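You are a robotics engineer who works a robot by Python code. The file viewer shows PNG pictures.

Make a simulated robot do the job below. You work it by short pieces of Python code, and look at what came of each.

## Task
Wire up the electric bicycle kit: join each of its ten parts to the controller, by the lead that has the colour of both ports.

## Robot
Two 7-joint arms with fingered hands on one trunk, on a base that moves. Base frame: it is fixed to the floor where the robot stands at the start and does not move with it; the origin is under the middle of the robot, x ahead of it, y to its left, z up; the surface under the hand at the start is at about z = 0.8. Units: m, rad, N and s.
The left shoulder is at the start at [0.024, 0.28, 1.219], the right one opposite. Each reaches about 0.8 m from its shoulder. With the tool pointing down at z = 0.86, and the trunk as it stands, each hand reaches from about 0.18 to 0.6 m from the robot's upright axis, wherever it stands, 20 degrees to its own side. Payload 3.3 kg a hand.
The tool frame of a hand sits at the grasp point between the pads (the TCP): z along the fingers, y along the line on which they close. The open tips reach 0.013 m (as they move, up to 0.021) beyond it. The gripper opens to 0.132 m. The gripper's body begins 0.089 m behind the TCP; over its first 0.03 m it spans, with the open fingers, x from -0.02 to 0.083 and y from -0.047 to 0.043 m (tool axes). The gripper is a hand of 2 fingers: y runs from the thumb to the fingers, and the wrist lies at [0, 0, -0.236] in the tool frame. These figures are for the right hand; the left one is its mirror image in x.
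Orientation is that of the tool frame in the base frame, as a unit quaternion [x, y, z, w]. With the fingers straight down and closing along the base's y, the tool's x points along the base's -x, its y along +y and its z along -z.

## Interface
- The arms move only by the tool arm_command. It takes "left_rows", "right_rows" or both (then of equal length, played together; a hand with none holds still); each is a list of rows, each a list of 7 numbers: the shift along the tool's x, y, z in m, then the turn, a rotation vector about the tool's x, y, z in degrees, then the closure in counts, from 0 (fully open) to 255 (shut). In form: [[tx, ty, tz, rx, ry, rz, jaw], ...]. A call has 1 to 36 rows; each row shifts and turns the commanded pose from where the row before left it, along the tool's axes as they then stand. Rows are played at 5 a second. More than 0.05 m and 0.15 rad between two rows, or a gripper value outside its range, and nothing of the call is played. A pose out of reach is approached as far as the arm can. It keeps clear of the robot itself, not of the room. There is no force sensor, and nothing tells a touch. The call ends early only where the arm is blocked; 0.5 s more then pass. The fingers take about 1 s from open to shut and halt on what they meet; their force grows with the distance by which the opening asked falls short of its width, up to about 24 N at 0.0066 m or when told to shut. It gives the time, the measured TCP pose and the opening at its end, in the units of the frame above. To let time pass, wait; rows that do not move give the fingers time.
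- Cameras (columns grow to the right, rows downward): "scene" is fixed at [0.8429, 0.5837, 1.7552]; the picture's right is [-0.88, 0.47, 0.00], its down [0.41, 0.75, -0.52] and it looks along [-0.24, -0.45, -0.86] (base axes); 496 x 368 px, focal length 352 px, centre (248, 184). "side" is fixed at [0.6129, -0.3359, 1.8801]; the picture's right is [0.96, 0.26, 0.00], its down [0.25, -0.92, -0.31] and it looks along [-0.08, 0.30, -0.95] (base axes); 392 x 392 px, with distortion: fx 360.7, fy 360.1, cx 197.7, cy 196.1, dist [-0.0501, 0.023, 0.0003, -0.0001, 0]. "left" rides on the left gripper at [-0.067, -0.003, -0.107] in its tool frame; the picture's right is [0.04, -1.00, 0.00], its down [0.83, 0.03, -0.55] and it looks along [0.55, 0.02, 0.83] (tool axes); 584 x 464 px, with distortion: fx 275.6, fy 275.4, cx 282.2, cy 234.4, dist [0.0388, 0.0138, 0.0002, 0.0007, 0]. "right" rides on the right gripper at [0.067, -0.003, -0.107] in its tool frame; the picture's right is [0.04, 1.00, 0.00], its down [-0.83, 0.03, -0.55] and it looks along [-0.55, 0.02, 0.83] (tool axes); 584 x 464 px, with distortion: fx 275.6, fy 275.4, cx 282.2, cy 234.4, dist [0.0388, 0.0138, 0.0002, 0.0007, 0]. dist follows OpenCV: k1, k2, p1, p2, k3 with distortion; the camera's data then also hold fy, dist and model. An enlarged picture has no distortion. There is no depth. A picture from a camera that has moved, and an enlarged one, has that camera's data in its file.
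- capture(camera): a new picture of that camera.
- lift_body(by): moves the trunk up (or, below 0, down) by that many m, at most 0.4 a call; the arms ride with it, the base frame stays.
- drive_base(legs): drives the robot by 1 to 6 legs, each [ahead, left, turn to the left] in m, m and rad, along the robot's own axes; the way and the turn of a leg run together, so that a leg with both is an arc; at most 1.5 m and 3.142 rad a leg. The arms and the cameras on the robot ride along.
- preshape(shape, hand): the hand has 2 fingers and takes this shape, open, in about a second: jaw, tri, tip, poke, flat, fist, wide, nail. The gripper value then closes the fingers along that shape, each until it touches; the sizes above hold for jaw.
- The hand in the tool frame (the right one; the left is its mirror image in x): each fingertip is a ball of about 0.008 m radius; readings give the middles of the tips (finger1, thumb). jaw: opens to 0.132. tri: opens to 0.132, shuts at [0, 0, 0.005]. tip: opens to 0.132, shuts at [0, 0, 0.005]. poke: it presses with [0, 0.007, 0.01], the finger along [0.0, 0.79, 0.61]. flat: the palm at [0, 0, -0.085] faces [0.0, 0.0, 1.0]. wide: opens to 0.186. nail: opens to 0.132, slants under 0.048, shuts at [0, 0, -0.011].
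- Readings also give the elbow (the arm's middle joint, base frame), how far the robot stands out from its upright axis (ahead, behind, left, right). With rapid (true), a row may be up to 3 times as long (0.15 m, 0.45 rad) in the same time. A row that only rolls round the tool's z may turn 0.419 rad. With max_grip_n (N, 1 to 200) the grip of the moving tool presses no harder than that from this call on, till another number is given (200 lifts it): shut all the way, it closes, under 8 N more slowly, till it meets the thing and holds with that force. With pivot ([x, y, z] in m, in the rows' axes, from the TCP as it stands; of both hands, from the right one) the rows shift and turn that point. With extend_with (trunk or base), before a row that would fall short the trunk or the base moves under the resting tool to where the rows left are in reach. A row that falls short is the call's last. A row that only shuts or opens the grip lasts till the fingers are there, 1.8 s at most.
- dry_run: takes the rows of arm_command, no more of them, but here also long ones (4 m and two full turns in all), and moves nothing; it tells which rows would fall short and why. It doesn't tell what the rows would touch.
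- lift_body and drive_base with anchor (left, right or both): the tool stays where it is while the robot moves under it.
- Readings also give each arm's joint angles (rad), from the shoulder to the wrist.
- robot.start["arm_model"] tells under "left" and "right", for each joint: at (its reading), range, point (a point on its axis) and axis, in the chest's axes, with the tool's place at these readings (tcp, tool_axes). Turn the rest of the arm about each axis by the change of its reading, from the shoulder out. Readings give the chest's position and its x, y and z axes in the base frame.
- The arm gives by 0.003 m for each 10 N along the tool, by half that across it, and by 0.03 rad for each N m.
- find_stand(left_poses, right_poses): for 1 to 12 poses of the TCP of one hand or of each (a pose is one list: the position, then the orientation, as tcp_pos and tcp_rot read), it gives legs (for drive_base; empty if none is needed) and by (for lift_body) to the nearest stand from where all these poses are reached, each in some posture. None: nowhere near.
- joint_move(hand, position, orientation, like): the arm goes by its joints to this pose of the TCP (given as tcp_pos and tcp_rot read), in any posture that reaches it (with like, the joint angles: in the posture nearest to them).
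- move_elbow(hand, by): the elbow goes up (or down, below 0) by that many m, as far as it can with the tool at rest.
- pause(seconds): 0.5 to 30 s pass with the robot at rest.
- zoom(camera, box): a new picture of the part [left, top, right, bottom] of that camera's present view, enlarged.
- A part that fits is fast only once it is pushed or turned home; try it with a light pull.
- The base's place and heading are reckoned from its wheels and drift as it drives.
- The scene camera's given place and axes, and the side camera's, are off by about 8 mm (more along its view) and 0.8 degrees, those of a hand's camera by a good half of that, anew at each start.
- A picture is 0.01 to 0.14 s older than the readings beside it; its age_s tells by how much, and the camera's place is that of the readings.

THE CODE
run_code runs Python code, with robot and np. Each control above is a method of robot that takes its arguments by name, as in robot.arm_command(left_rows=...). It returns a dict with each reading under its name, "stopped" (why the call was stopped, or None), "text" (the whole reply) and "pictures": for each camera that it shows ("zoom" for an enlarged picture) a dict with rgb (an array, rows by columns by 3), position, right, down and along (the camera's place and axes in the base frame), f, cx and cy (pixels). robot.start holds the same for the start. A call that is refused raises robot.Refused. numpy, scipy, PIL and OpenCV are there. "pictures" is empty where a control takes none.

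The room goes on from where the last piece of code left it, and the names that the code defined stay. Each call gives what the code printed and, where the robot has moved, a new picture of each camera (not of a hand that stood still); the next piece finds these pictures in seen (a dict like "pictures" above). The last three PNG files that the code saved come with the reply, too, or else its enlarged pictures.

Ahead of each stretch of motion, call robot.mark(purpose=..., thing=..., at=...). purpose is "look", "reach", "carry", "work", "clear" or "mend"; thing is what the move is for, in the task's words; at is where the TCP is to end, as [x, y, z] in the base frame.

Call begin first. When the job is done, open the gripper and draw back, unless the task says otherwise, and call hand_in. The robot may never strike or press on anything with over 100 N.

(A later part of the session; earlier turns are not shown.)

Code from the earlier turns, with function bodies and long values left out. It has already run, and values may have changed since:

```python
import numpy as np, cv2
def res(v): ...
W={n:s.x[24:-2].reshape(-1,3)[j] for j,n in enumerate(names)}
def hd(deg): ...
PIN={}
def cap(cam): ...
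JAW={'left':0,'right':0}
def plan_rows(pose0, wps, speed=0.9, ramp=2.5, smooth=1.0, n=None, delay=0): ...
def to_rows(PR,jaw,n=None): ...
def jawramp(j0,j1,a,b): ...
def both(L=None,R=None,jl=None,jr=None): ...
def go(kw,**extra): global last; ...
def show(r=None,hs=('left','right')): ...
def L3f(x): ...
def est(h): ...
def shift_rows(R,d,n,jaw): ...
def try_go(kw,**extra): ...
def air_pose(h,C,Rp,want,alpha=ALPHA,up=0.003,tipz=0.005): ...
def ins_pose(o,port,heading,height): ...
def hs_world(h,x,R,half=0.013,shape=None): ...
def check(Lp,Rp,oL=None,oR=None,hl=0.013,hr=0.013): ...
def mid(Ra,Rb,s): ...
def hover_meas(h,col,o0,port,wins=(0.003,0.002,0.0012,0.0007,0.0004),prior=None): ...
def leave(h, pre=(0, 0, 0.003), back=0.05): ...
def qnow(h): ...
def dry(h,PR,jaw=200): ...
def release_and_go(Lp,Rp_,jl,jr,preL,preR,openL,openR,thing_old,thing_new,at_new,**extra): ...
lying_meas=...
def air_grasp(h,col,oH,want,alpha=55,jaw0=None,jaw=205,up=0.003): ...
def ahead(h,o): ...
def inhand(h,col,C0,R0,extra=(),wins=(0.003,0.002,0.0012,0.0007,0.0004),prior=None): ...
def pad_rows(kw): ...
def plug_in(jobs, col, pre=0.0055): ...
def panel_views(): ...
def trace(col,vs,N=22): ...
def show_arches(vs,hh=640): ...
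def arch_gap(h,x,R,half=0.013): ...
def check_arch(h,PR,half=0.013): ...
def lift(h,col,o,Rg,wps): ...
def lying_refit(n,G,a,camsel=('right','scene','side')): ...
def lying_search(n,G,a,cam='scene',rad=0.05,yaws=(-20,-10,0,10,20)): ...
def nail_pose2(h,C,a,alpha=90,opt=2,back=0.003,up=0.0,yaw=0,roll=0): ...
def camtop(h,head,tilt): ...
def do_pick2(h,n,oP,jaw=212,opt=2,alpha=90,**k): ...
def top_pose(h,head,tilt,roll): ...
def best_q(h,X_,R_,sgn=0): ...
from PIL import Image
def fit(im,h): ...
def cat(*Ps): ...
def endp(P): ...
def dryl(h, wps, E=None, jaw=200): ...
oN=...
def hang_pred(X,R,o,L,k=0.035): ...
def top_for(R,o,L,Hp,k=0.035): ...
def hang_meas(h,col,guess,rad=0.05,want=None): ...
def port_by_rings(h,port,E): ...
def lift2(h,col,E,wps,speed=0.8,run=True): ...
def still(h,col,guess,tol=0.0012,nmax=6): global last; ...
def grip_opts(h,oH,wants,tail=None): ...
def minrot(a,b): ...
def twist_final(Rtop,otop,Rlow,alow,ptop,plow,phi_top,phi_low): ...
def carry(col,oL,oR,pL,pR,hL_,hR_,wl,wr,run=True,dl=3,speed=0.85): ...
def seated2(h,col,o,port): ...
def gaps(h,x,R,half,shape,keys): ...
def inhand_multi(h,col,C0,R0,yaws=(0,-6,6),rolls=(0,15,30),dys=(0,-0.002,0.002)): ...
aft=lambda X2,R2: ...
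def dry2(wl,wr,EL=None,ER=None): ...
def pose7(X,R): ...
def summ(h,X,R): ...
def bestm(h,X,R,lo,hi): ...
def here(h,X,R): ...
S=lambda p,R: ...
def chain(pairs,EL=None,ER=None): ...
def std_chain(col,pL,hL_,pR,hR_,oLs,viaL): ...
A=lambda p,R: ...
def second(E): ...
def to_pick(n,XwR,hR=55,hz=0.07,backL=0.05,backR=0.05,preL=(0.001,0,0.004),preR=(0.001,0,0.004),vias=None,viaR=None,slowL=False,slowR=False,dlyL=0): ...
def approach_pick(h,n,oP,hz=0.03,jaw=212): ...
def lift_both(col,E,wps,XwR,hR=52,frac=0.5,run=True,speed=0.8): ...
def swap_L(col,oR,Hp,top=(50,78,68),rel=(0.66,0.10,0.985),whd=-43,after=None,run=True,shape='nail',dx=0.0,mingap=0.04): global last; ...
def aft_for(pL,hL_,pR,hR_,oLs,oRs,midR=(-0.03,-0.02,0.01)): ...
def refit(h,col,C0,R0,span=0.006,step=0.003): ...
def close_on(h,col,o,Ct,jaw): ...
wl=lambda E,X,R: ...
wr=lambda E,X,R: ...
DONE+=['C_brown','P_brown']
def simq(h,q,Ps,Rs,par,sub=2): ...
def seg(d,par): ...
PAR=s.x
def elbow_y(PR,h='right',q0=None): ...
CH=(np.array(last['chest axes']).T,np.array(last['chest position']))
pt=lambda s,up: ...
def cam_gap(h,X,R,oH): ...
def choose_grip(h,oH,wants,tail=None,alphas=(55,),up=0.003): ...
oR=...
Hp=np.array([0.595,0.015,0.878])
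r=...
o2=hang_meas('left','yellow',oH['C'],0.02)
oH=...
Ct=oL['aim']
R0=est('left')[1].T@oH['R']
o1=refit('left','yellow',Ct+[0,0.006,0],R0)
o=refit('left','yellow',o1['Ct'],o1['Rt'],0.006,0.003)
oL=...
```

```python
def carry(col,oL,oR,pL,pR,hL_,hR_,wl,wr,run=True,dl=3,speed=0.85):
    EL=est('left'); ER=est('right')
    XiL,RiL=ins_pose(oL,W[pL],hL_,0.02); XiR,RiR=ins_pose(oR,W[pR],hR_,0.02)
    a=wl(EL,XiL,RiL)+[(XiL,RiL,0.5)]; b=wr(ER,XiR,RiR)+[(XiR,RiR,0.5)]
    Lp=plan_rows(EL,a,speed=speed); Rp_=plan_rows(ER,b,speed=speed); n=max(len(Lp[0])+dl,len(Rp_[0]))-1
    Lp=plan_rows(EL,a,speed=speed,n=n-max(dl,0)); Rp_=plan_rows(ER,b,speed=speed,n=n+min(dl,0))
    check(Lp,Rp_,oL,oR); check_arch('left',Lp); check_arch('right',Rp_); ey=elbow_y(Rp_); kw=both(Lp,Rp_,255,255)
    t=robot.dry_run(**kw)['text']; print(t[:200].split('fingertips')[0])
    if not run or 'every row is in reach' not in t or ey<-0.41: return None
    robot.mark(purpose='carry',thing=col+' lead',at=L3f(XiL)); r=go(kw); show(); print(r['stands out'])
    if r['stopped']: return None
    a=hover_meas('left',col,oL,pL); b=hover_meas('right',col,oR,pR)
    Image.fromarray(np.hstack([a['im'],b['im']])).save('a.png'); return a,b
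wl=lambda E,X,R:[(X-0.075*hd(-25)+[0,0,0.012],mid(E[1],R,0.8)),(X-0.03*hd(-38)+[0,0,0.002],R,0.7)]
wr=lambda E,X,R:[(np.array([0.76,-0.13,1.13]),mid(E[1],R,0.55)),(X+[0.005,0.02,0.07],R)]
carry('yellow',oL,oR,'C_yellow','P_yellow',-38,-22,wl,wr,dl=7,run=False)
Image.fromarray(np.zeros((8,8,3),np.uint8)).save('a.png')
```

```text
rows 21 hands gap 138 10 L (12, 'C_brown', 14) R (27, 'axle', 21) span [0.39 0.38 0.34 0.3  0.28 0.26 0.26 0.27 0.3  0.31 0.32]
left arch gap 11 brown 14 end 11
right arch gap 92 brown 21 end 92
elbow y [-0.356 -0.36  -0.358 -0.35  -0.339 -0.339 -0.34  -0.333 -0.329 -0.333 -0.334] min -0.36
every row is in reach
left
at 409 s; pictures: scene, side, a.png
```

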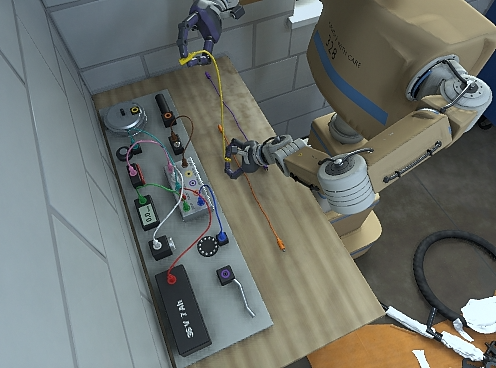

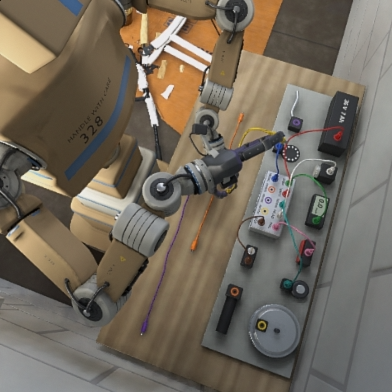

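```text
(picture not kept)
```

```python
wr=lambda E,X,R:[(np.array([0.755,-0.16,1.2]),mid(E[1],R,0.5)),(np.array([0.79,-0.29,1.04]),mid(E[1],R,0.92))]
hh=carry('yellow',oL,oR,'C_yellow','P_yellow',-38,-22,wl,wr,dl=7)
```

```text
rows 23 hands gap 199 23 L (12, 'C_brown', 16) R (27, 'axle', 23) span [0.39 0.38 0.36 0.35 0.34 0.33 0.32 0.31 0.31 0.31 0.31 0.32]
left arch gap 11 brown 16 end 11
right arch gap 92 brown 23 end 92
elbow y [-0.357 -0.365 -0.371 -0.372 -0.37  -0.369 -0.364 -0.354 -0.356 -0.359 -0.361 -0.36 ] min -0.372
every row is in reach
left 
left [0.7344, -0.0168, 0.8886] w 0.0072 tips [[0.0003, 0.01, -0.0119], [-0.0002, -0.0128, -0.0126]] q [1.555, 0.054, -2.253, 1.379, -0.106, -0.581, -2.58] elb [0.5123, 0.3082, 1.1947]
right [0.7806, -0.3257, 0.9124] w 0.0093 tips [[-0.0003, 0.01, 0.0037], [0.0, -0.0134, 0.0041]] q [0.735, 0.475, -0.702, 1.415, -0.099, -1.107, 2.585] elb [0.3468, -0.3553, 1.0325]
t 414.7
[0.664, 0.304, 0.346, 0.474]
C_yellow ring n 180 rms 0.022 s 1.0056 vs map [-0.13 -0.19  0.83]
left in tool [  1.57  -0.65 -11.29] alpha 57.0 out -1.3 fit 75 80 sd [ 0.04  0.12  0.29  3.56  3.4  11.45] tilt [-0.4 -0.3] tip-port [ 0.36 -0.75 17.49]
P_yellow ring n 192 rms 0.023 s 1.0112 vs map [-0.3   0.69  1.82]
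right in tool [-2.73 -1.33  5.57] alpha 51.9 out -0.4 fit 78 86 sd [ 0.04  0.13  0.32  3.13  2.42 11.  ] tilt [ 1.4 -1.6] tip-port [ 1.39 -1.28 21.09]
at 415 s; pictures: scene, right, left, side, a.png
```

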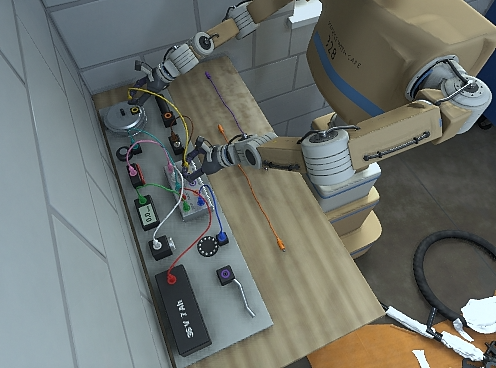

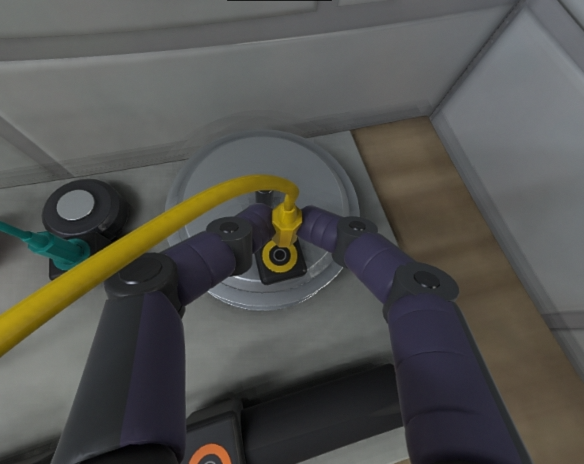

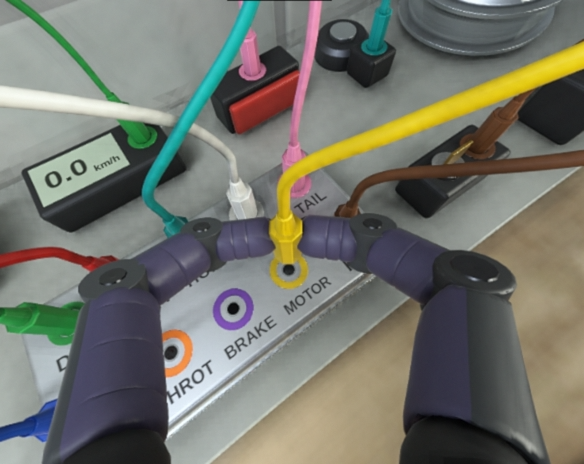

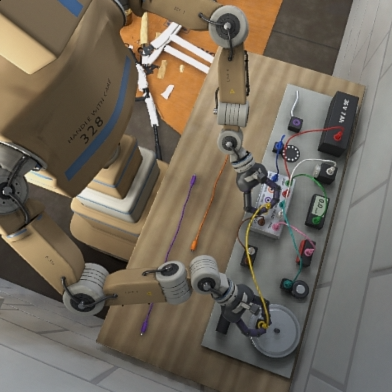

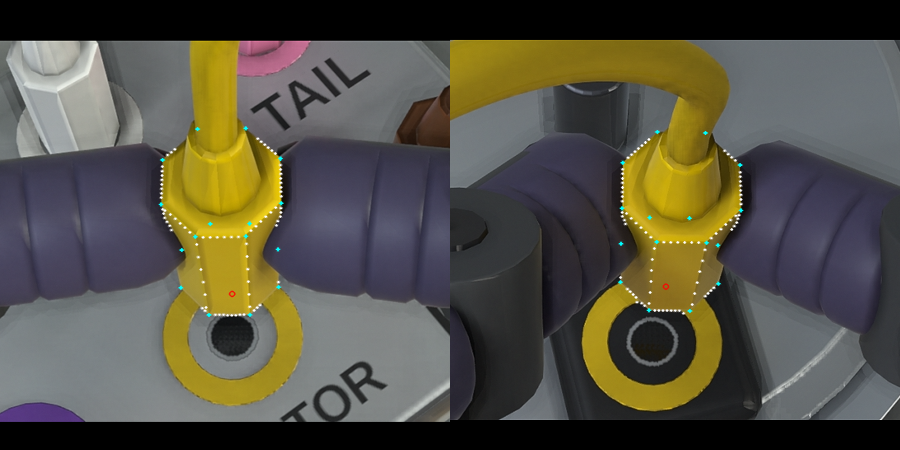

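```python
hL,hR=hh
ok=plug_in({'left':(hL,'C_yellow',-38),'right':(hR,'P_yellow',-22)},'yellow'); print(ok); show()
if ok: Image.fromarray(np.hstack([seated2('left','yellow',hL,'C_yellow'),seated2('right','yellow',hR,'P_yellow')])).save('a.png')
```

```text
left in tool [  1.5  -0.7 -11.4] alpha 58.2 out -1.8 ahead/below [-0.1  1.6] fit 86 91
  entered? C_yellow off [1.5 0.6 1.2] slip 0.1 tilt [-1.   0.2]
right in tool [-2.6 -1.4  5.5] alpha 51.3 out -0.5 ahead/below [-0.3  2.9] fit 89 91
  entered? P_yellow off [-0.4  0.7  1.3] slip 0.1 tilt [ 0.6 -0.5]
  moved left [-0.2 -1.2 -8.5]
C_yellow gap mm 1.22 fit 90 95 rings 1 tilt [ 0.4 -0.5]
  moved right [ 0.2 -0.3 -8.8]
P_yellow gap mm 1.27 fit 88 92 rings 0 tilt [ 3.6 -2.1]
True
left [0.7355, -0.0168, 0.8607] w 0.0076 tips [[0.0003, 0.01, -0.0119], [-0.0003, -0.0134, -0.0125]] q [1.477, 0.021, -2.304, 1.288, -0.023, -0.578, -2.62] elb [0.5031, 0.2986, 1.1689]
right [0.7794, -0.3247, 0.8804] w 0.0094 tips [[-0.0003, 0.01, 0.0037], [0.0, -0.0134, 0.0041]] q [0.719, 0.443, -0.735, 1.325, -0.035, -1.049, 2.58] elb [0.3529, -0.3458, 1.0295]
t 417.7
left in tool [  0.9  -0.8 -11.8] alpha 56.8 out -1.4 ahead/below [-0.2  0.9] fit 90 95
C_yellow ring n 85 s 0.949 base-ring [-1.97  1.38  6.34] base-X [ 0.02 -0.03  0.  ] ring-map [ 2.9 -2.  -4.8] tilt [ 0.5 -0.5]
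right in tool [-1.9 -1.4  5.3] alpha 48.1 out 0.0 ahead/below [-0.1  2.3] fit 85 93
P_yellow ring n 56 s 0.976 base-ring [-1.18  0.57  3.3 ] base-X [-0.15 -0.    0.  ] ring-map [ 1.4 -0.1 -1.1] tilt [ 4.  -2.2]
at 418 s; pictures: scene, right, left, side, a.png
```

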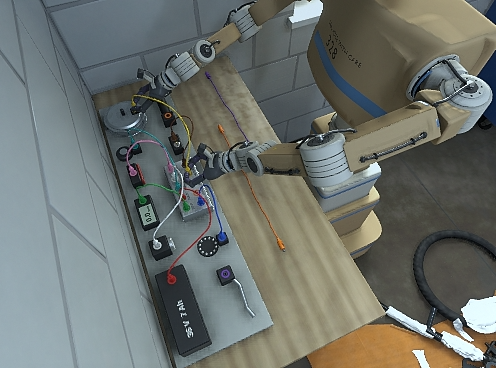

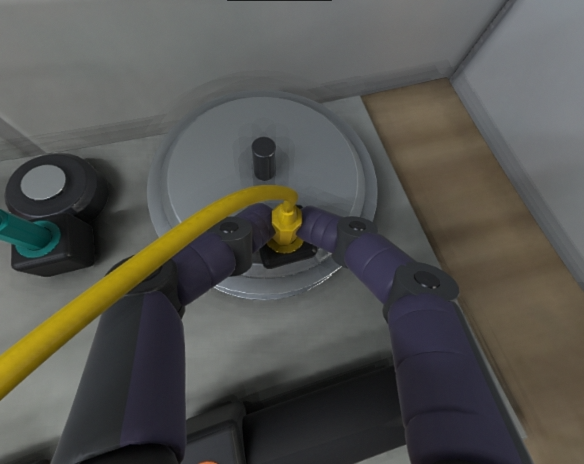

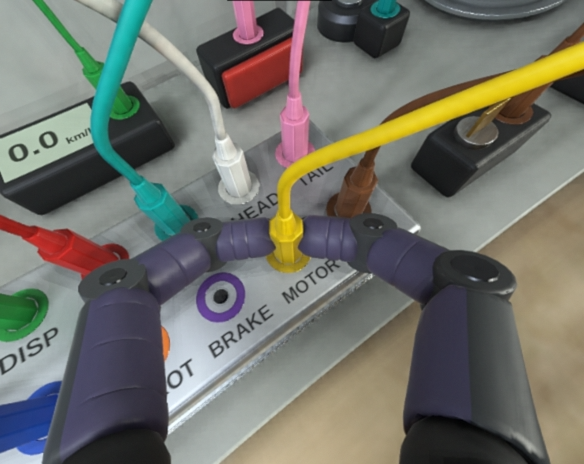

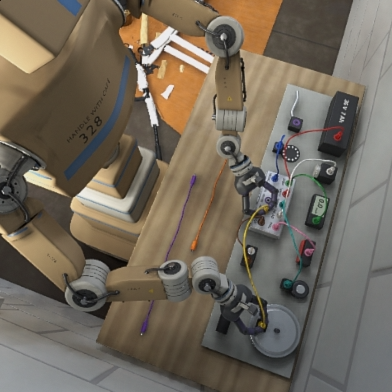

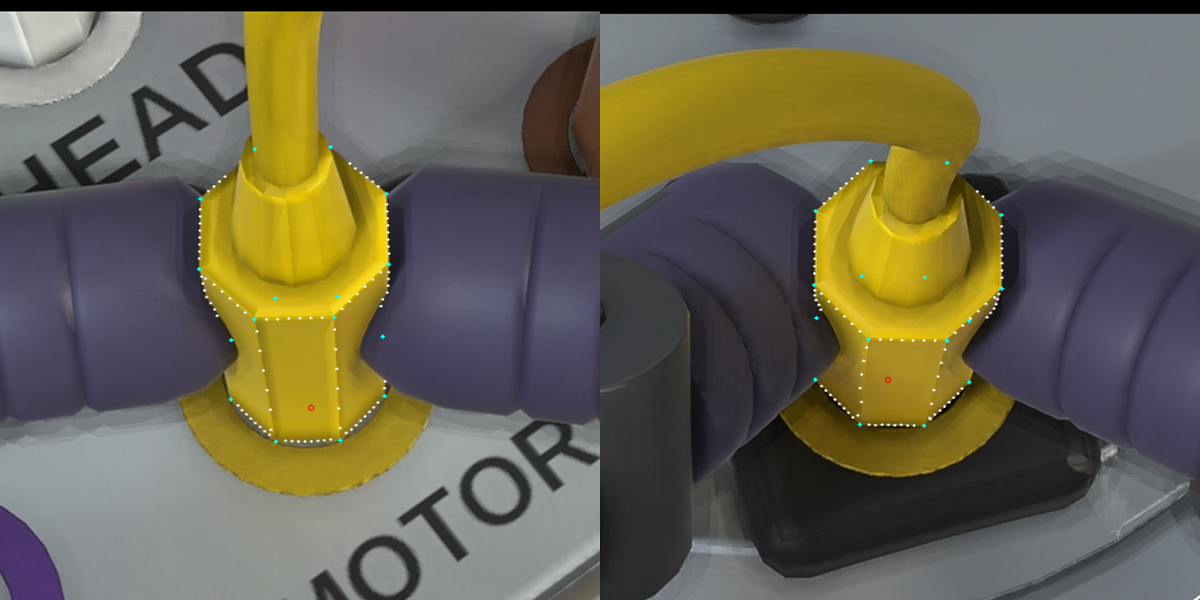

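```python
DONE+=['C_yellow','P_yellow']
vs=panel_views(); trace('yellow',vs); trace('brown',vs)
oA=lying_search('A_purple',W['A_purple'],PIN['A_purple'],cam='side')
viaR=[(np.array([0.64,-0.27,0.925]),camtop('right',-12,55)),(np.array([0.585,-0.18,0.93]),camtop('right',5,55))]
pl=to_pick('A_purple',(0.56,-0.085,0.935),hR=25,hz=0.04,viaR=viaR,backL=0.06,slowL=True)
if pl: elbow_y(pl[1])
im=show_arches(vs); (im if hasattr(im,'save') else Image.fromarray(im)).save('a.png')
```

```text
yellow cost 11 apex [ 0.711 -0.217  0.964] quarter [ 0.687 -0.065  0.953] mid [ 0.693 -0.181  0.963] 3q [ 0.744 -0.266  0.959]
brown cost 10 apex [ 0.66  -0.128  0.954] quarter [ 0.693 -0.058  0.934] mid [ 0.657 -0.116  0.953] 3q [ 0.694 -0.157  0.937]
A_purple 0.78 [0.491 0.046 0.806] [ 0.018  1.    -0.001] 85 85
0 24 ok
rows 24 hands gap 27 12 L (2, 'C_yellow', 1) R (3, 'P_yellow', 0) span 
left arch gap 10 yellow 1 end 167
right arch gap 7 yellow 0 end 81
elbow y [-0.348 -0.368 -0.403 -0.418 -0.4   -0.358] min -0.418
at 418 s; pictures: scene, side, a.png
```

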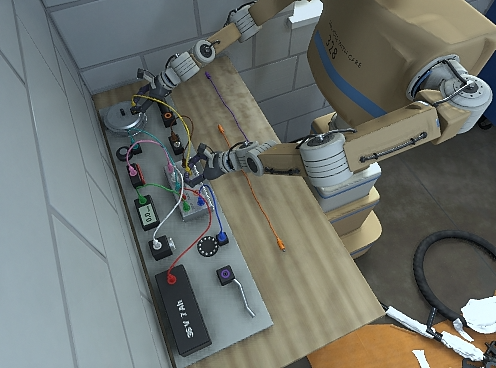

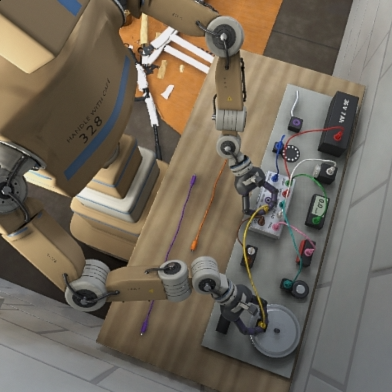

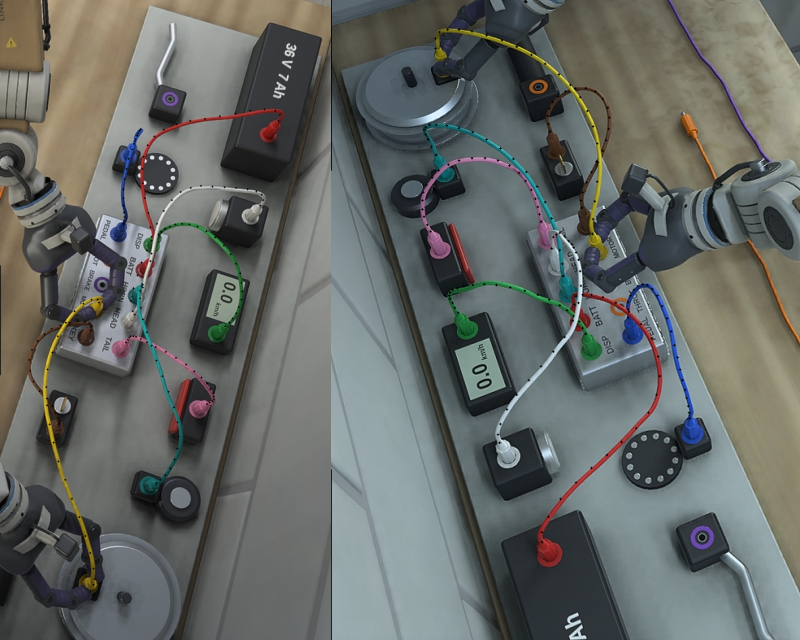

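```python
best=None
for viaR,hR_,Xw in (([(np.array([0.655,-0.265,0.905]),camtop('right',-28,58)),(np.array([0.595,-0.17,0.91]),camtop('right',-12,60))],18,(0.565,-0.09,0.925)),
             ([(np.array([0.66,-0.26,0.90]),camtop('right',-32,62)),(np.array([0.60,-0.17,0.905]),camtop('right',-15,64))],18,(0.565,-0.09,0.925))):
    pl=to_pick('A_purple',Xw,hR=hR_,hz=0.04,viaR=viaR,backL=0.06,slowL=True)
    if pl:
        e=elbow_y(pl[1]); print([ (round(g[0]*1000),g[1]) for g in (arch_gap('right',x,R,0.018) for x,R in zip(*pl[1]))][::2])
        if best is None or e>best[0]: best=(e,pl)
Image.fromarray(np.zeros((8,8,3),np.uint8)).save('a.png')
```

```text
0 24 ok
rows 24 hands gap 33 14 L (2, 'C_yellow', 1) R (3, 'P_yellow', 0) span 
left arch gap 10 yellow 1 end 167
right arch gap 7 yellow 0 end 80
elbow y [-0.347 -0.364 -0.399 -0.355 -0.327 -0.34  -0.412] min -0.416
[(7, 'yellow'), (13, 'yellow'), (26, 'yellow'), (48, 'brown'), (65, 'brown'), (71, 'brown'), (76, 'brown'), (79, 'brown')]
0 24 ok
rows 24 hands gap 32 13 L (2, 'C_yellow', 1) R (3, 'P_yellow', 0) span 
left arch gap 10 yellow 1 end 167
right arch gap 7 yellow 0 end 80
elbow y [-0.347 -0.366 -0.383 -0.312 -0.308 -0.326 -0.406] min -0.415
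[(7, 'yellow'), (13, 'yellow'), (28, 'yellow'), (44, 'brown'), (64, 'brown'), (71, 'brown'), (76, 'brown'), (79, 'brown')]
at 418 s; pictures: scene, side, a.png
```

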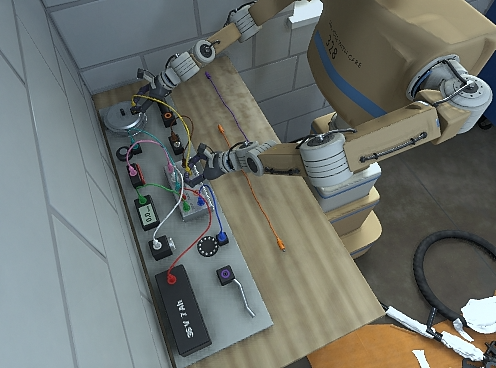

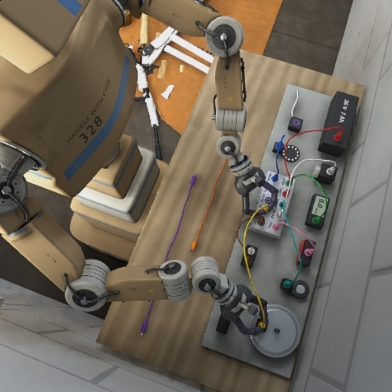

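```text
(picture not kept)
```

```python
(ER,wr_)=leave('right',back=0.05); ER=(ER[0]+[0.001,0,0.004],ER[1]); Lp=best[1][0]
for Xw,hw,tw in (((0.59,-0.06,0.915),20,65),((0.59,-0.06,0.915),10,68),((0.6,-0.07,0.915),25,70),((0.59,-0.06,0.915),30,65)):
    Rp_=plan_rows(ER,[wr_,(np.array([0.66,-0.26,0.90]),camtop('right',-30,63)),(np.array([0.605,-0.17,0.903]),camtop('right',-12,67)),(np.array(Xw),camtop('right',hw,tw))],speed=0.8)
    print(Xw,hw,tw,robot.dry_run(**both(Lp,Rp_,200,200))['text'][:60].split('\n')[0]); elbow_y(Rp_); check(Lp,Rp_,hl=0.02,hr=0.026); check_arch('right',(Rp_[0][4:],Rp_[1][4:]))
Image.fromarray(np.zeros((8,8,3),np.uint8)).save('a.png')
```

```text
(0.59, -0.06, 0.915) 20 65 every row is in reach
elbow y [-0.347 -0.365 -0.387 -0.316 -0.287 -0.246 -0.189] min -0.387
rows 24 hands gap -8 14 L (4, 'C_yellow', 1) R (11, 'P_yellow', 0) span 
right arch gap 29 yellow 0 end 66
(0.59, -0.06, 0.915) 10 68 every row is in reach
elbow y [-0.347 -0.364 -0.39  -0.32  -0.283 -0.239 -0.219] min -0.39
rows 24 hands gap -13 13 L (4, 'C_yellow', 1) R (11, 'P_yellow', 0) span 
right arch gap 28 yellow 0 end 67
(0.6, -0.07, 0.915) 25 70 every row is in reach
elbow y [-0.347 -0.365 -0.389 -0.318 -0.288 -0.238 -0.167 -0.172] min -0.389
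rows 24 hands gap 4 14 L (4, 'C_yellow', 1) R (11, 'P_yellow', 0) span 
right arch gap 28 yellow 0 end 54
(0.59, -0.06, 0.915) 30 65 every row is in reach
elbow y [-0.347 -0.364 -0.39  -0.32  -0.293 -0.257 -0.181 -0.117] min -0.39
rows 24 hands gap 1 15 L (4, 'C_yellow', 1) R (11, 'P_yellow', 0) span 
right arch gap 28 yellow 0 end 62
at 418 s; pictures: scene, side, a.png
```

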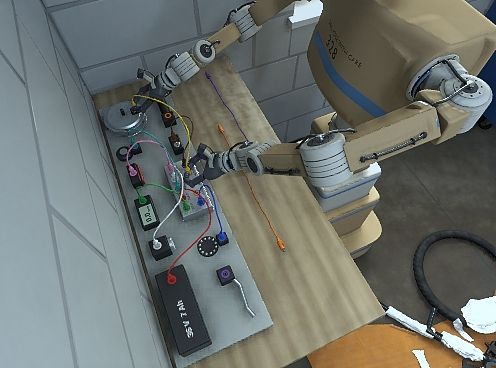

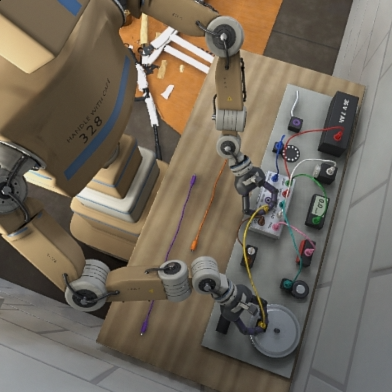

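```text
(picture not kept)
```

```python
Rp_=plan_rows(ER,[wr_,(np.array([0.66,-0.26,0.90]),camtop('right',-30,63)),(np.array([0.605,-0.175,0.903]),camtop('right',-12,65)),(np.array([0.585,-0.085,0.915]),camtop('right',20,62))],speed=0.5,n=22)
e=elbow_y(Rp_); check(Lp,Rp_,hl=0.02,hr=0.026); check_arch('right',(Rp_[0][4:],Rp_[1][4:]))
def hands_gap(Lp,Rp_,hl=0.02,hr=0.026):
    out=[]
    for i in range(max(len(Lp[0]),len(Rp_[0]))):
        P,r=hs_world('left',Lp[0][min(i,len(Lp[0])-1)],Lp[1][min(i,len(Lp[0])-1)],hl); Q,s=hs_world('right',Rp_[0][min(i,len(Rp_[0])-1)],Rp_[1][min(i,len(Rp_[0])-1)],hr)
        out.append((np.linalg.norm(P[:,None]-Q[None],axis=2)-r[:,None]-s[None]).min())
    return min(out)
Xh=best[1][2]
if e>-0.40 and hands_gap(Lp,Rp_)>0.025:
    r=release_and_go(Lp,Rp_,jawramp(216,210,6,7),jawramp(212,185,7,11),(0.001,0,0.004),(0.001,0.0,0.004),216,212,'yellow lead','purple lead',Xh)
    if r and not r['stopped']:
        show(); print(r['stands out']); oP=lying_meas('left','A_purple'); vs=panel_views(); trace('yellow',vs); trace('brown',vs)
        im=show_arches(vs); (im if hasattr(im,'save') else Image.fromarray(im)).save('a.png')
```

```text
elbow y [-0.346 -0.356 -0.372 -0.392 -0.349 -0.323 -0.309 -0.3   -0.279 -0.238 -0.199] min -0.392
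rows 24 hands gap 46 21 L (4, 'C_yellow', 1) R (11, 'P_yellow', 0) span 
right arch gap 17 yellow 0 end 66
NOT RUN right hand would fall short: row 11, 12, 13 (row 11: joint 3, 7 at its end (1 is at the shoulder); short by 0.013 m and 0.035 rad; another posture of the arm reaches the last pose; with extend_with the robot looks for a place from which the rows are in reach)
left fingertips at the last pose, as now
at 418 s; pictures: scene, side
```

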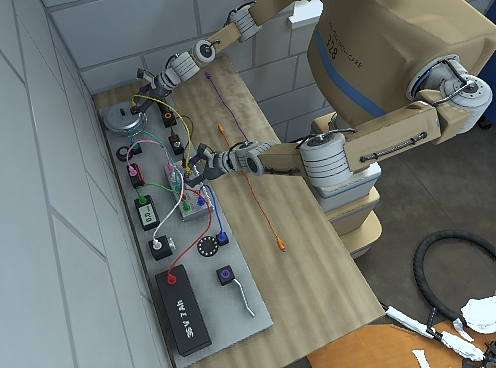

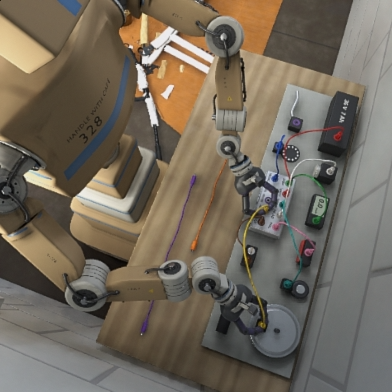

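```python
EL=est('left'); ER=est('right')
robot.mark(purpose='clear',thing='yellow lead',at=L3f(ER[0]+[-0.05,0.02,0.025]))
go(dict(left_rows=shift_rows(EL[1],(0.001,0,0.004),1,255)+[[0]*6+[216.0]],right_rows=shift_rows(ER[1],(0.001,0,0.004),1,255)+[[0]*6+[210.0]]))
last=robot.move_elbow(hand='right',by=-0.04); show(); print(last['stopped'],last['stands out'])
def qpred(PR,h='right'):
    Ps=(PR[0]-CH[1])@CH[0]; Rs=np.array([CH[0].T@R for R in PR[1]])
    for par in([0,0,0,0],PAR):
        q=qnow(h); J=[]
        for i in range(1,len(Ps)): q,_=simq(h,q,Ps[i-1:i+1],Rs[i-1:i+1],par); J.append(q[6])
        print('   j7 max',round(max(J),2),'end q',np.round(q,2))
(ER,wr_)=leave('right',back=0.05)
for v1,v2,v3 in (((-22,58),(-3,58),(22,58)),((-15,58),(5,58),(25,58))):
    Rp_=plan_rows(ER,[wr_,(np.array([0.66,-0.265,0.91]),camtop('right',*v1)),(np.array([0.605,-0.175,0.915]),camtop('right',*v2)),(np.array([0.585,-0.085,0.92]),camtop('right',*v3))],speed=0.5,n=22)
    elbow_y(Rp_); qpred(Rp_); print(dry('right',Rp_))
Image.fromarray(cap('right')['rgb']).save('a.png')
```

```text
left [0.7341, -0.0149, 0.8582] w 0.0206 tips [[0.0003, 0.0182, -0.011], [-0.0005, -0.0183, -0.0112]] q [1.48, 0.024, -2.304, 1.3, -0.028, -0.583, -2.62] elb [0.5075, 0.2994, 1.1688]
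right [0.7797, -0.3238, 0.8802] w 0.0254 tips [[0.0003, 0.0193, 0.0051], [0.0004, -0.0204, 0.0044]] q [0.581, 0.202, -0.384, 1.321, 0.293, -1.021, 1.925] elb [0.3402, -0.2834, 0.9915]
t 420.1
None [0.665, 0.304, 0.345, 0.394]
elbow y [-0.285 -0.291 -0.306 -0.339 -0.366 -0.382 -0.364 -0.353 -0.39  -0.409 -0.415] min -0.416
   j7 max 2.84 end q [ 1.19  0.73 -1.94  2.24  0.31 -1.08  2.84]
   j7 max 2.26 end q [ 0.18  0.47 -0.65  2.24 -0.23 -1.08  2.26]
ok
elbow y [-0.285 -0.29  -0.303 -0.325 -0.351 -0.361 -0.365 -0.371 -0.376 -0.379 -0.378] min -0.379
   j7 max 2.49 end q [ 0.31  0.6  -0.75  2.24 -0.33 -1.01  2.49]
   j7 max 2.35 end q [ 0.13  0.39 -0.45  2.23 -0.54 -1.03  2.35]
ok
at 420 s; pictures: scene, right, left, side, a.png
```

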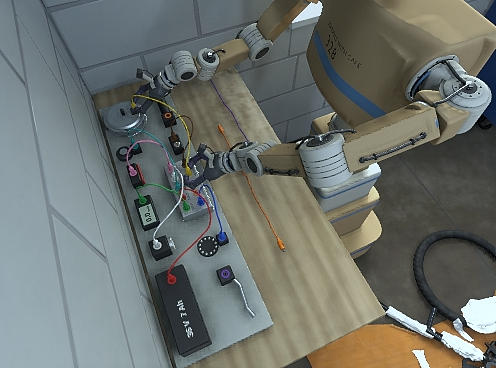

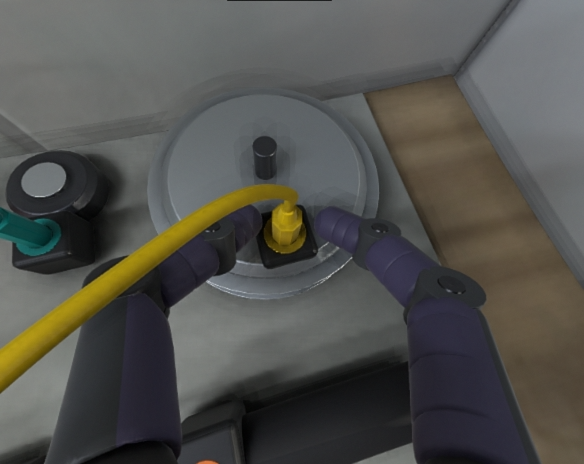

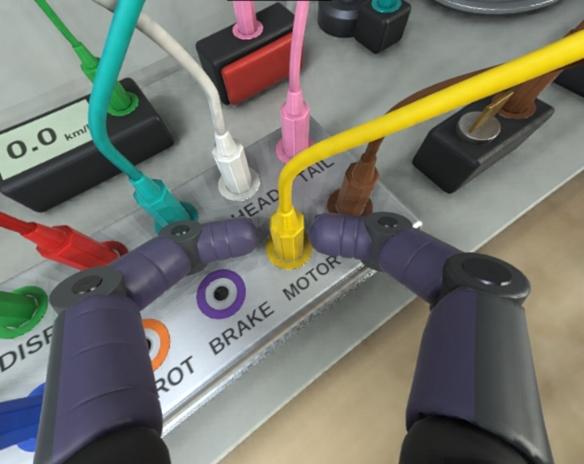

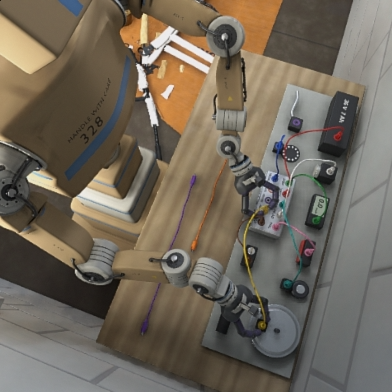

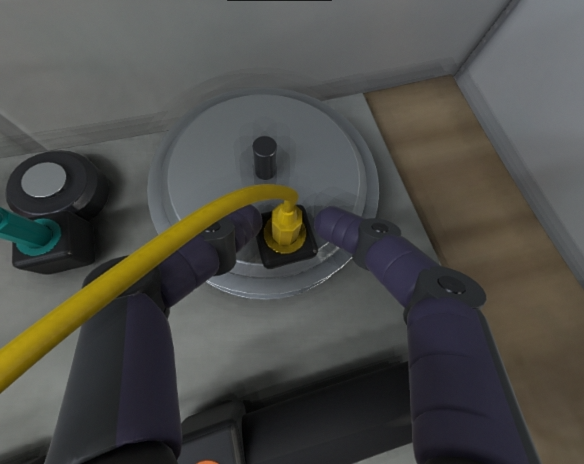

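```python
pl=to_pick('A_purple',(0.585,-0.085,0.92),hR=25,hz=0.04,preL=np.zeros(3),preR=np.zeros(3),viaR=[(np.array([0.66,-0.265,0.91]),camtop('right',-13,58)),(np.array([0.605,-0.175,0.915]),camtop('right',7,58))],backL=0.06,slowL=True)
Lp,_,Xh=pl
Rp_=plan_rows(ER,[wr_,(np.array([0.66,-0.265,0.91]),camtop('right',-13,58)),(np.array([0.605,-0.175,0.915]),camtop('right',7,58)),(np.array([0.585,-0.085,0.92]),camtop('right',27,58))],speed=0.5,n=22)
e=elbow_y(Rp_); qpred(Rp_); g=hands_gap(Lp,Rp_); print(g); check_arch('right',(Rp_[0][4:],Rp_[1][4:]))
if e>-0.39 and g>0.025:
    robot.mark(purpose='reach',thing='purple lead',at=L3f(Xh))
    r=try_go(both(Lp,Rp_,jawramp(216,210,6,7),jawramp(210,185,7,11)))
    if r and not r['stopped']:
        show(); print(r['stands out']); oP=lying_meas('left','A_purple'); vs=panel_views(); trace('yellow',vs); trace('brown',vs)
        im=show_arches(vs); (im if hasattr(im,'save') else Image.fromarray(im)).save('a.png')
```

```text
0 24 ok
rows 24 hands gap 23 12 L (1, 'C_yellow', 0) R (3, 'P_yellow', 0) span 
left arch gap 16 yellow 1 end 167
right arch gap 9 yellow 0 end 63
elbow y [-0.285 -0.29  -0.303 -0.322 -0.343 -0.35  -0.353 -0.358 -0.363 -0.365 -0.365] min -0.365
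   j7 max 2.51 end q [ 0.25  0.54 -0.61  2.23 -0.51 -0.97  2.51]
   j7 max 2.41 end q [ 0.13  0.37 -0.39  2.22 -0.68 -0.99  2.41]
0.04917715749935918
right arch gap 16 yellow 0 end 62
left [0.4914, 0.0449, 0.8424] w 0.022 tips [[-0.0004, 0.0189, -0.0107], [0.0003, -0.0196, -0.0109]] q [1.593, -0.176, -1.894, 1.501, -1.251, 0.019, 0.157] elb [0.4938, 0.2374, 1.2126]
right [0.5864, -0.0851, 0.9162] w 0.0368 tips [[-0.0002, 0.0269, 0.0051], [-0.0001, -0.0259, 0.0034]] q [0.236, 0.552, -0.627, 2.231, -0.449, -0.965, 2.461] elb [0.2329, -0.365, 0.9746]
t 425.9
[0.456, 0.304, 0.339, 0.492]
A_purple vs map [-0.71 -0.4   1.27] yaw 1.2 84 84
yellow cost 11 apex [ 0.712 -0.216  0.963] quarter [ 0.688 -0.064  0.954] mid [ 0.694 -0.18   0.962] 3q [ 0.745 -0.265  0.958]
brown cost 11 apex [ 0.66  -0.128  0.954] quarter [ 0.693 -0.059  0.932] mid [ 0.658 -0.116  0.954] 3q [ 0.694 -0.157  0.937]
at 426 s; pictures: scene, right, left, side, a.png
```

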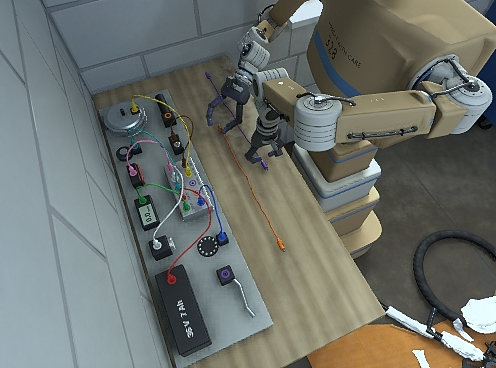

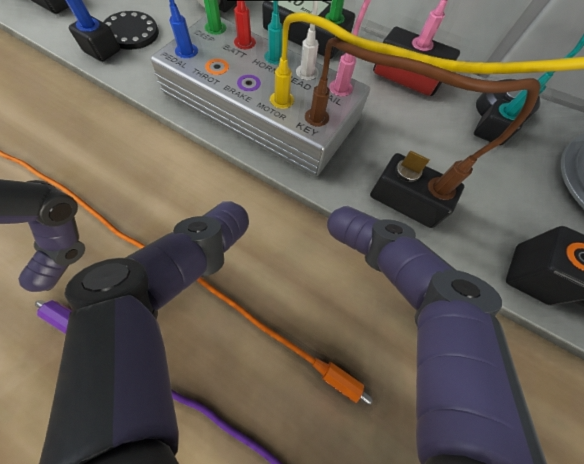

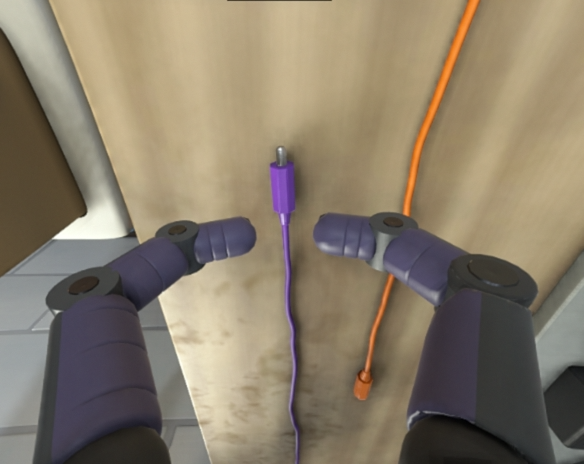

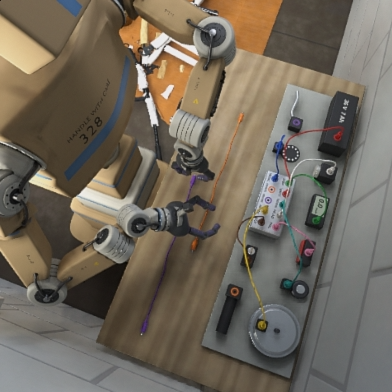

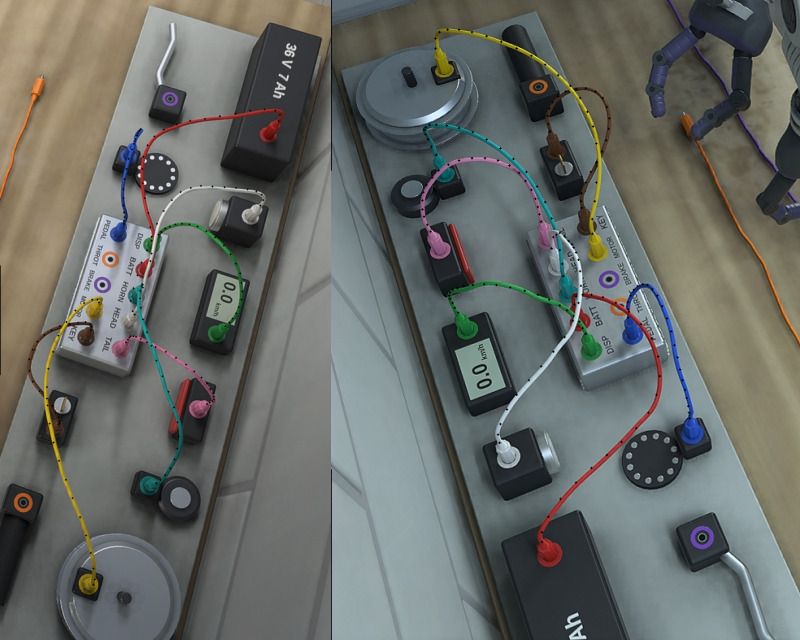

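```python
oL,Xp,Rg=do_pick2('left','A_purple',oP,jaw=210,opt=2,up=-0.0007); Image.fromarray(oL['im']).save('a.png'); show(hs=('left',))
Rtop=camtop('left',-20,48); Xtop=np.array([0.56,0.12,1.335])
for wps in ([(np.array([0.505,0.10,0.94]),camtop('left',50,6)),(np.array([0.545,0.14,1.09]),camtop('left',10,24)),(np.array([0.552,0.13,1.215]),camtop('left',-8,38),0.8),(Xtop-[0,0,0.035],camtop('left',-17,46),0.33),(Xtop,Rtop,0.4)],
            [(np.array([0.52,0.11,0.94]),camtop('left',40,4)),(np.array([0.56,0.14,1.09]),camtop('left',0,22)),(np.array([0.56,0.13,1.215]),camtop('left',-12,36),0.8),(Xtop-[0,0,0.035],camtop('left',-18,45),0.33),(Xtop,Rtop,0.4)]):
    ok=lift_both('purple',oL['E'],wps,(0.49,0.05,0.91),frac=0.72,run=False)
    if ok: break
print(ok); elbow_y(plan_rows(est('right'),[(np.array((0.49,0.05,0.91)),camtop('right',52,55))],speed=0.5))
```

```text
pinch: width 0.0089 [[-0.0002, 0.0114, -0.0115], [0.0004, -0.0131, -0.0121]] off [-1.  -0.8 -0.8]
left in tool [-3.2 -0.4 -8.9] alpha -92.6 out -0.3 ahead/below [3.1 3.2] fit 63 66
left [0.4902, 0.0433, 0.7998] w 0.0089 tips [[-0.0002, 0.0114, -0.0115], [0.0004, -0.0131, -0.0121]] q [1.496, -0.197, -1.965, 1.405, -1.185, -0.031, 0.11] elb [0.4903, 0.2299, 1.1838]
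t 428.4
rows 33 hands gap 53 4 L (2, 'table', 0) R (99, 'table', 33) span 
True
elbow y [-0.365 -0.361 -0.351 -0.337 -0.324] min -0.365
at 428 s; pictures: scene, left, side, a.png
```

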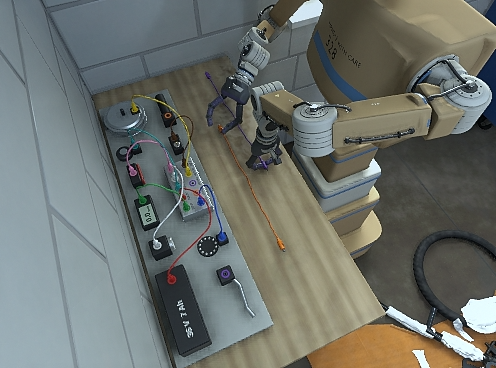

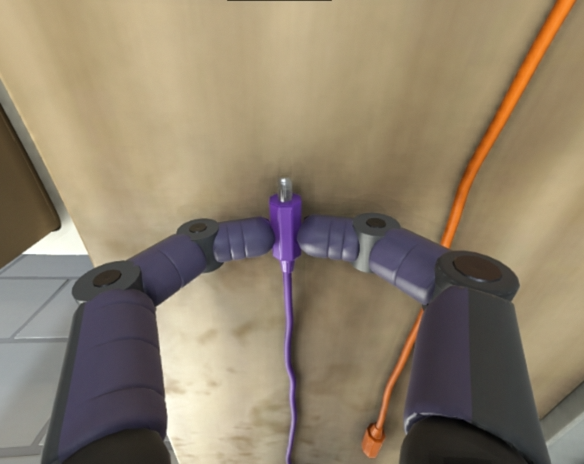

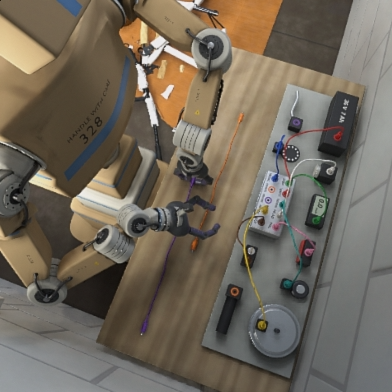

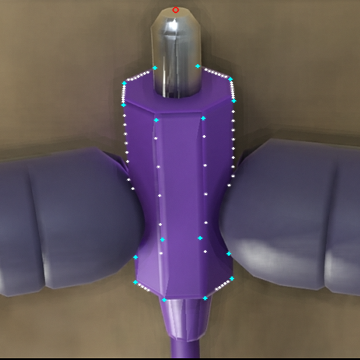

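```python
r=lift_both('purple',oL['E'],wps,(0.49,0.05,0.91),frac=0.72); oH=None
if r and not r['stopped']:
    show(); im0=cap('right')['rgb']
    if r['left_width']>0.003:
        last=robot.pause(seconds=1.0); oH=still('right','purple',np.array([0.538,0.135,0.882]))
        if oH: ch=choose_grip('right',oH,(55,70,30)); print(ch)
    Image.fromarray(np.hstack([im0]+([fit(oH['im'],464)] if oH else []))).save('a.png')
```

```text
rows 33 hands gap 53 4 L (2, 'table', 0) R (99, 'table', 33) span 
left [0.5601, 0.1243, 1.3357] w 0.0088 tips [[-0.0002, 0.0114, -0.0115], [0.0004, -0.0131, -0.0121]] q [2.876, 0.344, -1.705, 1.885, -1.25, 0.419, -1.688] elb [0.3085, 0.4019, 1.4929]
right [0.4904, 0.0487, 0.9105] w 0.0368 tips [[-0.0002, 0.0269, 0.0051], [-0.0001, -0.0259, 0.0034]] q [0.354, 0.393, -0.843, 2.258, -0.808, -0.944, 2.608] elb [0.2708, -0.3239, 0.9653]
t 436.0
hanging purple score 0.76 [0.524 0.132 0.886] vs guess [-14.  -3.   4.] tilt [ 1.4 -1.6] flat 38 93 104 sd [ 0.3  0.3  0.4  4.9  3.6 13.7]
hanging purple score 0.77 [0.524 0.132 0.885] vs guess [ 0.  0. -0.] tilt [ 1.4 -1.6] flat 38 94 104 sd [ 0.3  0.3  0.4  4.7  3.6 13. ]
  option 38 55 ok camera gap 36 static 80
(55, 55)
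at 437 s; pictures: scene, right, left, side, a.png
```

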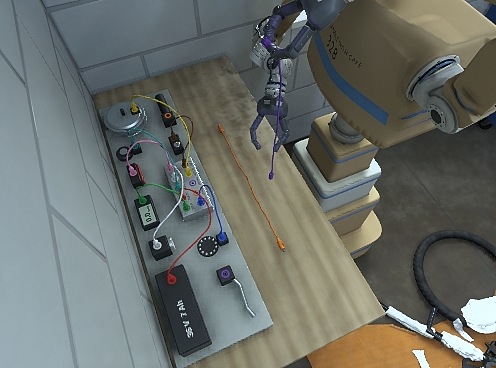

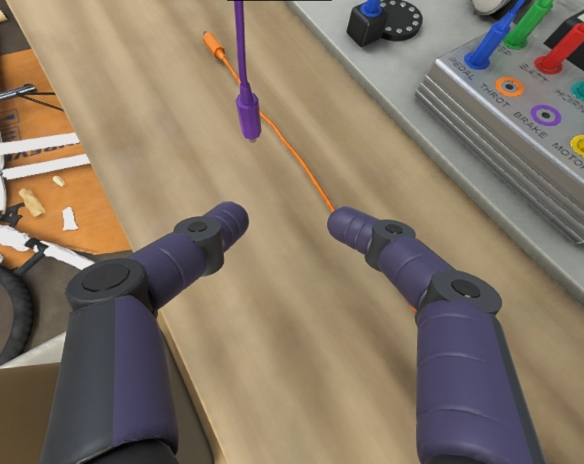

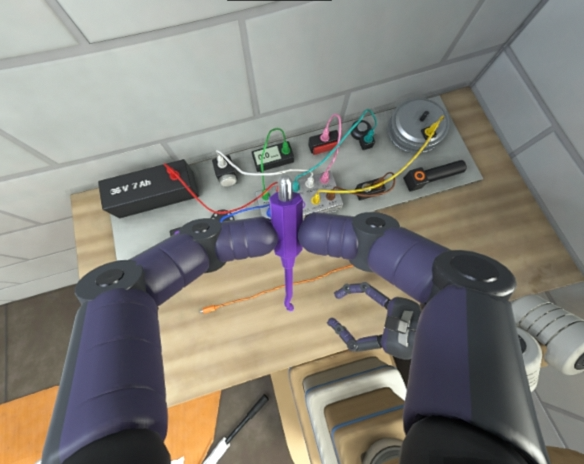

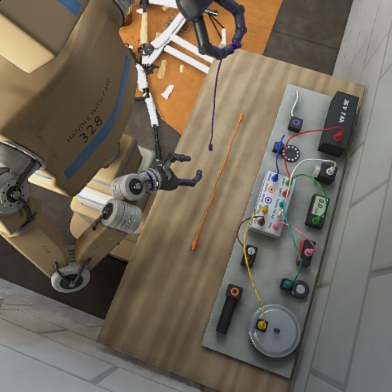

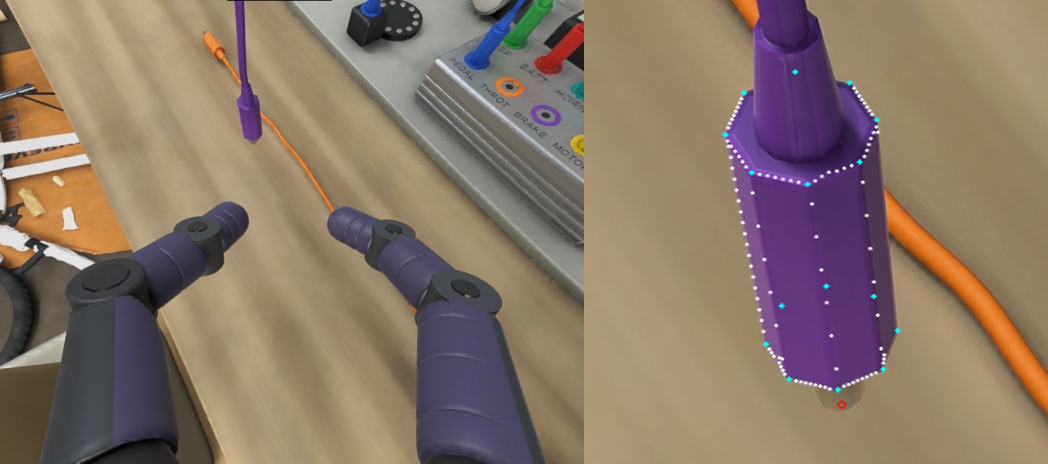

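```python
def air_grasp2(h,col,oH,want,alpha=55,jaw=196,up=0.003):
    tipz=0.005 if last[h+'_shape']=='jaw' else -0.0115
    Xa,Ra,da=air_pose(h,oH['C'],oH['R'],want,alpha,up,tipz); Ct=Ra.T@(oH['C']-Xa)
    P=plan_rows(oH['E'],[(Xa-0.028*da+[0,0,0.006],Ra,0.7),(Xa,Ra,0.35)],ramp=2)
    robot.mark(purpose='reach',thing=col+' lead',at=L3f(Xa))
    r=try_go({h+'_rows':to_rows(P,jawramp(JAW[h],jaw,0,3))})
    if not r or r['stopped']: return None
    o=refit(h,col,Ct,Ra.T@oH['R'],0.009,0.003)
    if o['inl']<0.85*o['n'] or o['n']<80 or abs(o['alpha']-alpha)>6 or np.abs(o['Ct']-Ct).max()>0.011: o['closed']=False; o['aim']=Ct; return o
    o=close_on(h,col,o,Ct,jaw); o['closed']=True; return o
oR=air_grasp2('right','purple',oH,45,55,up=0.004)
if oR: Image.fromarray(oR['im']).save('a.png'); print(oR['closed']); show()
```

```text
right in tool [-1.7 -0.1  7.7] alpha 53.3 out 0.8 ahead/below [1.4 3. ] fit 76 89
nudge [ 1.6 -0.1  0.4] width 0.0092 [[-0.0001, 0.0138, 0.0053], [0.0004, -0.0084, 0.0038]]
right in tool [-3.3  2.4  6.5] alpha 53.4 out -1.6 ahead/below [-0.5  4. ] fit 73 78
True
left [0.5596, 0.1246, 1.3341] w 0.0068 tips [[0.0002, 0.0109, -0.0112], [-0.0007, -0.0131, -0.0121]] q [2.875, 0.344, -1.705, 1.885, -1.25, 0.419, -1.688] elb [0.3085, 0.4019, 1.4929]
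right [0.5201, 0.1311, 0.8927] w 0.0092 tips [[-0.0001, 0.0138, 0.0053], [0.0004, -0.0084, 0.0038]] q [0.393, 0.052, -1.398, 1.934, 0.644, -1.131, 1.625] elb [0.2796, -0.2209, 0.9511]
t 441.2
at 441 s; pictures: scene, right, side, a.png
```

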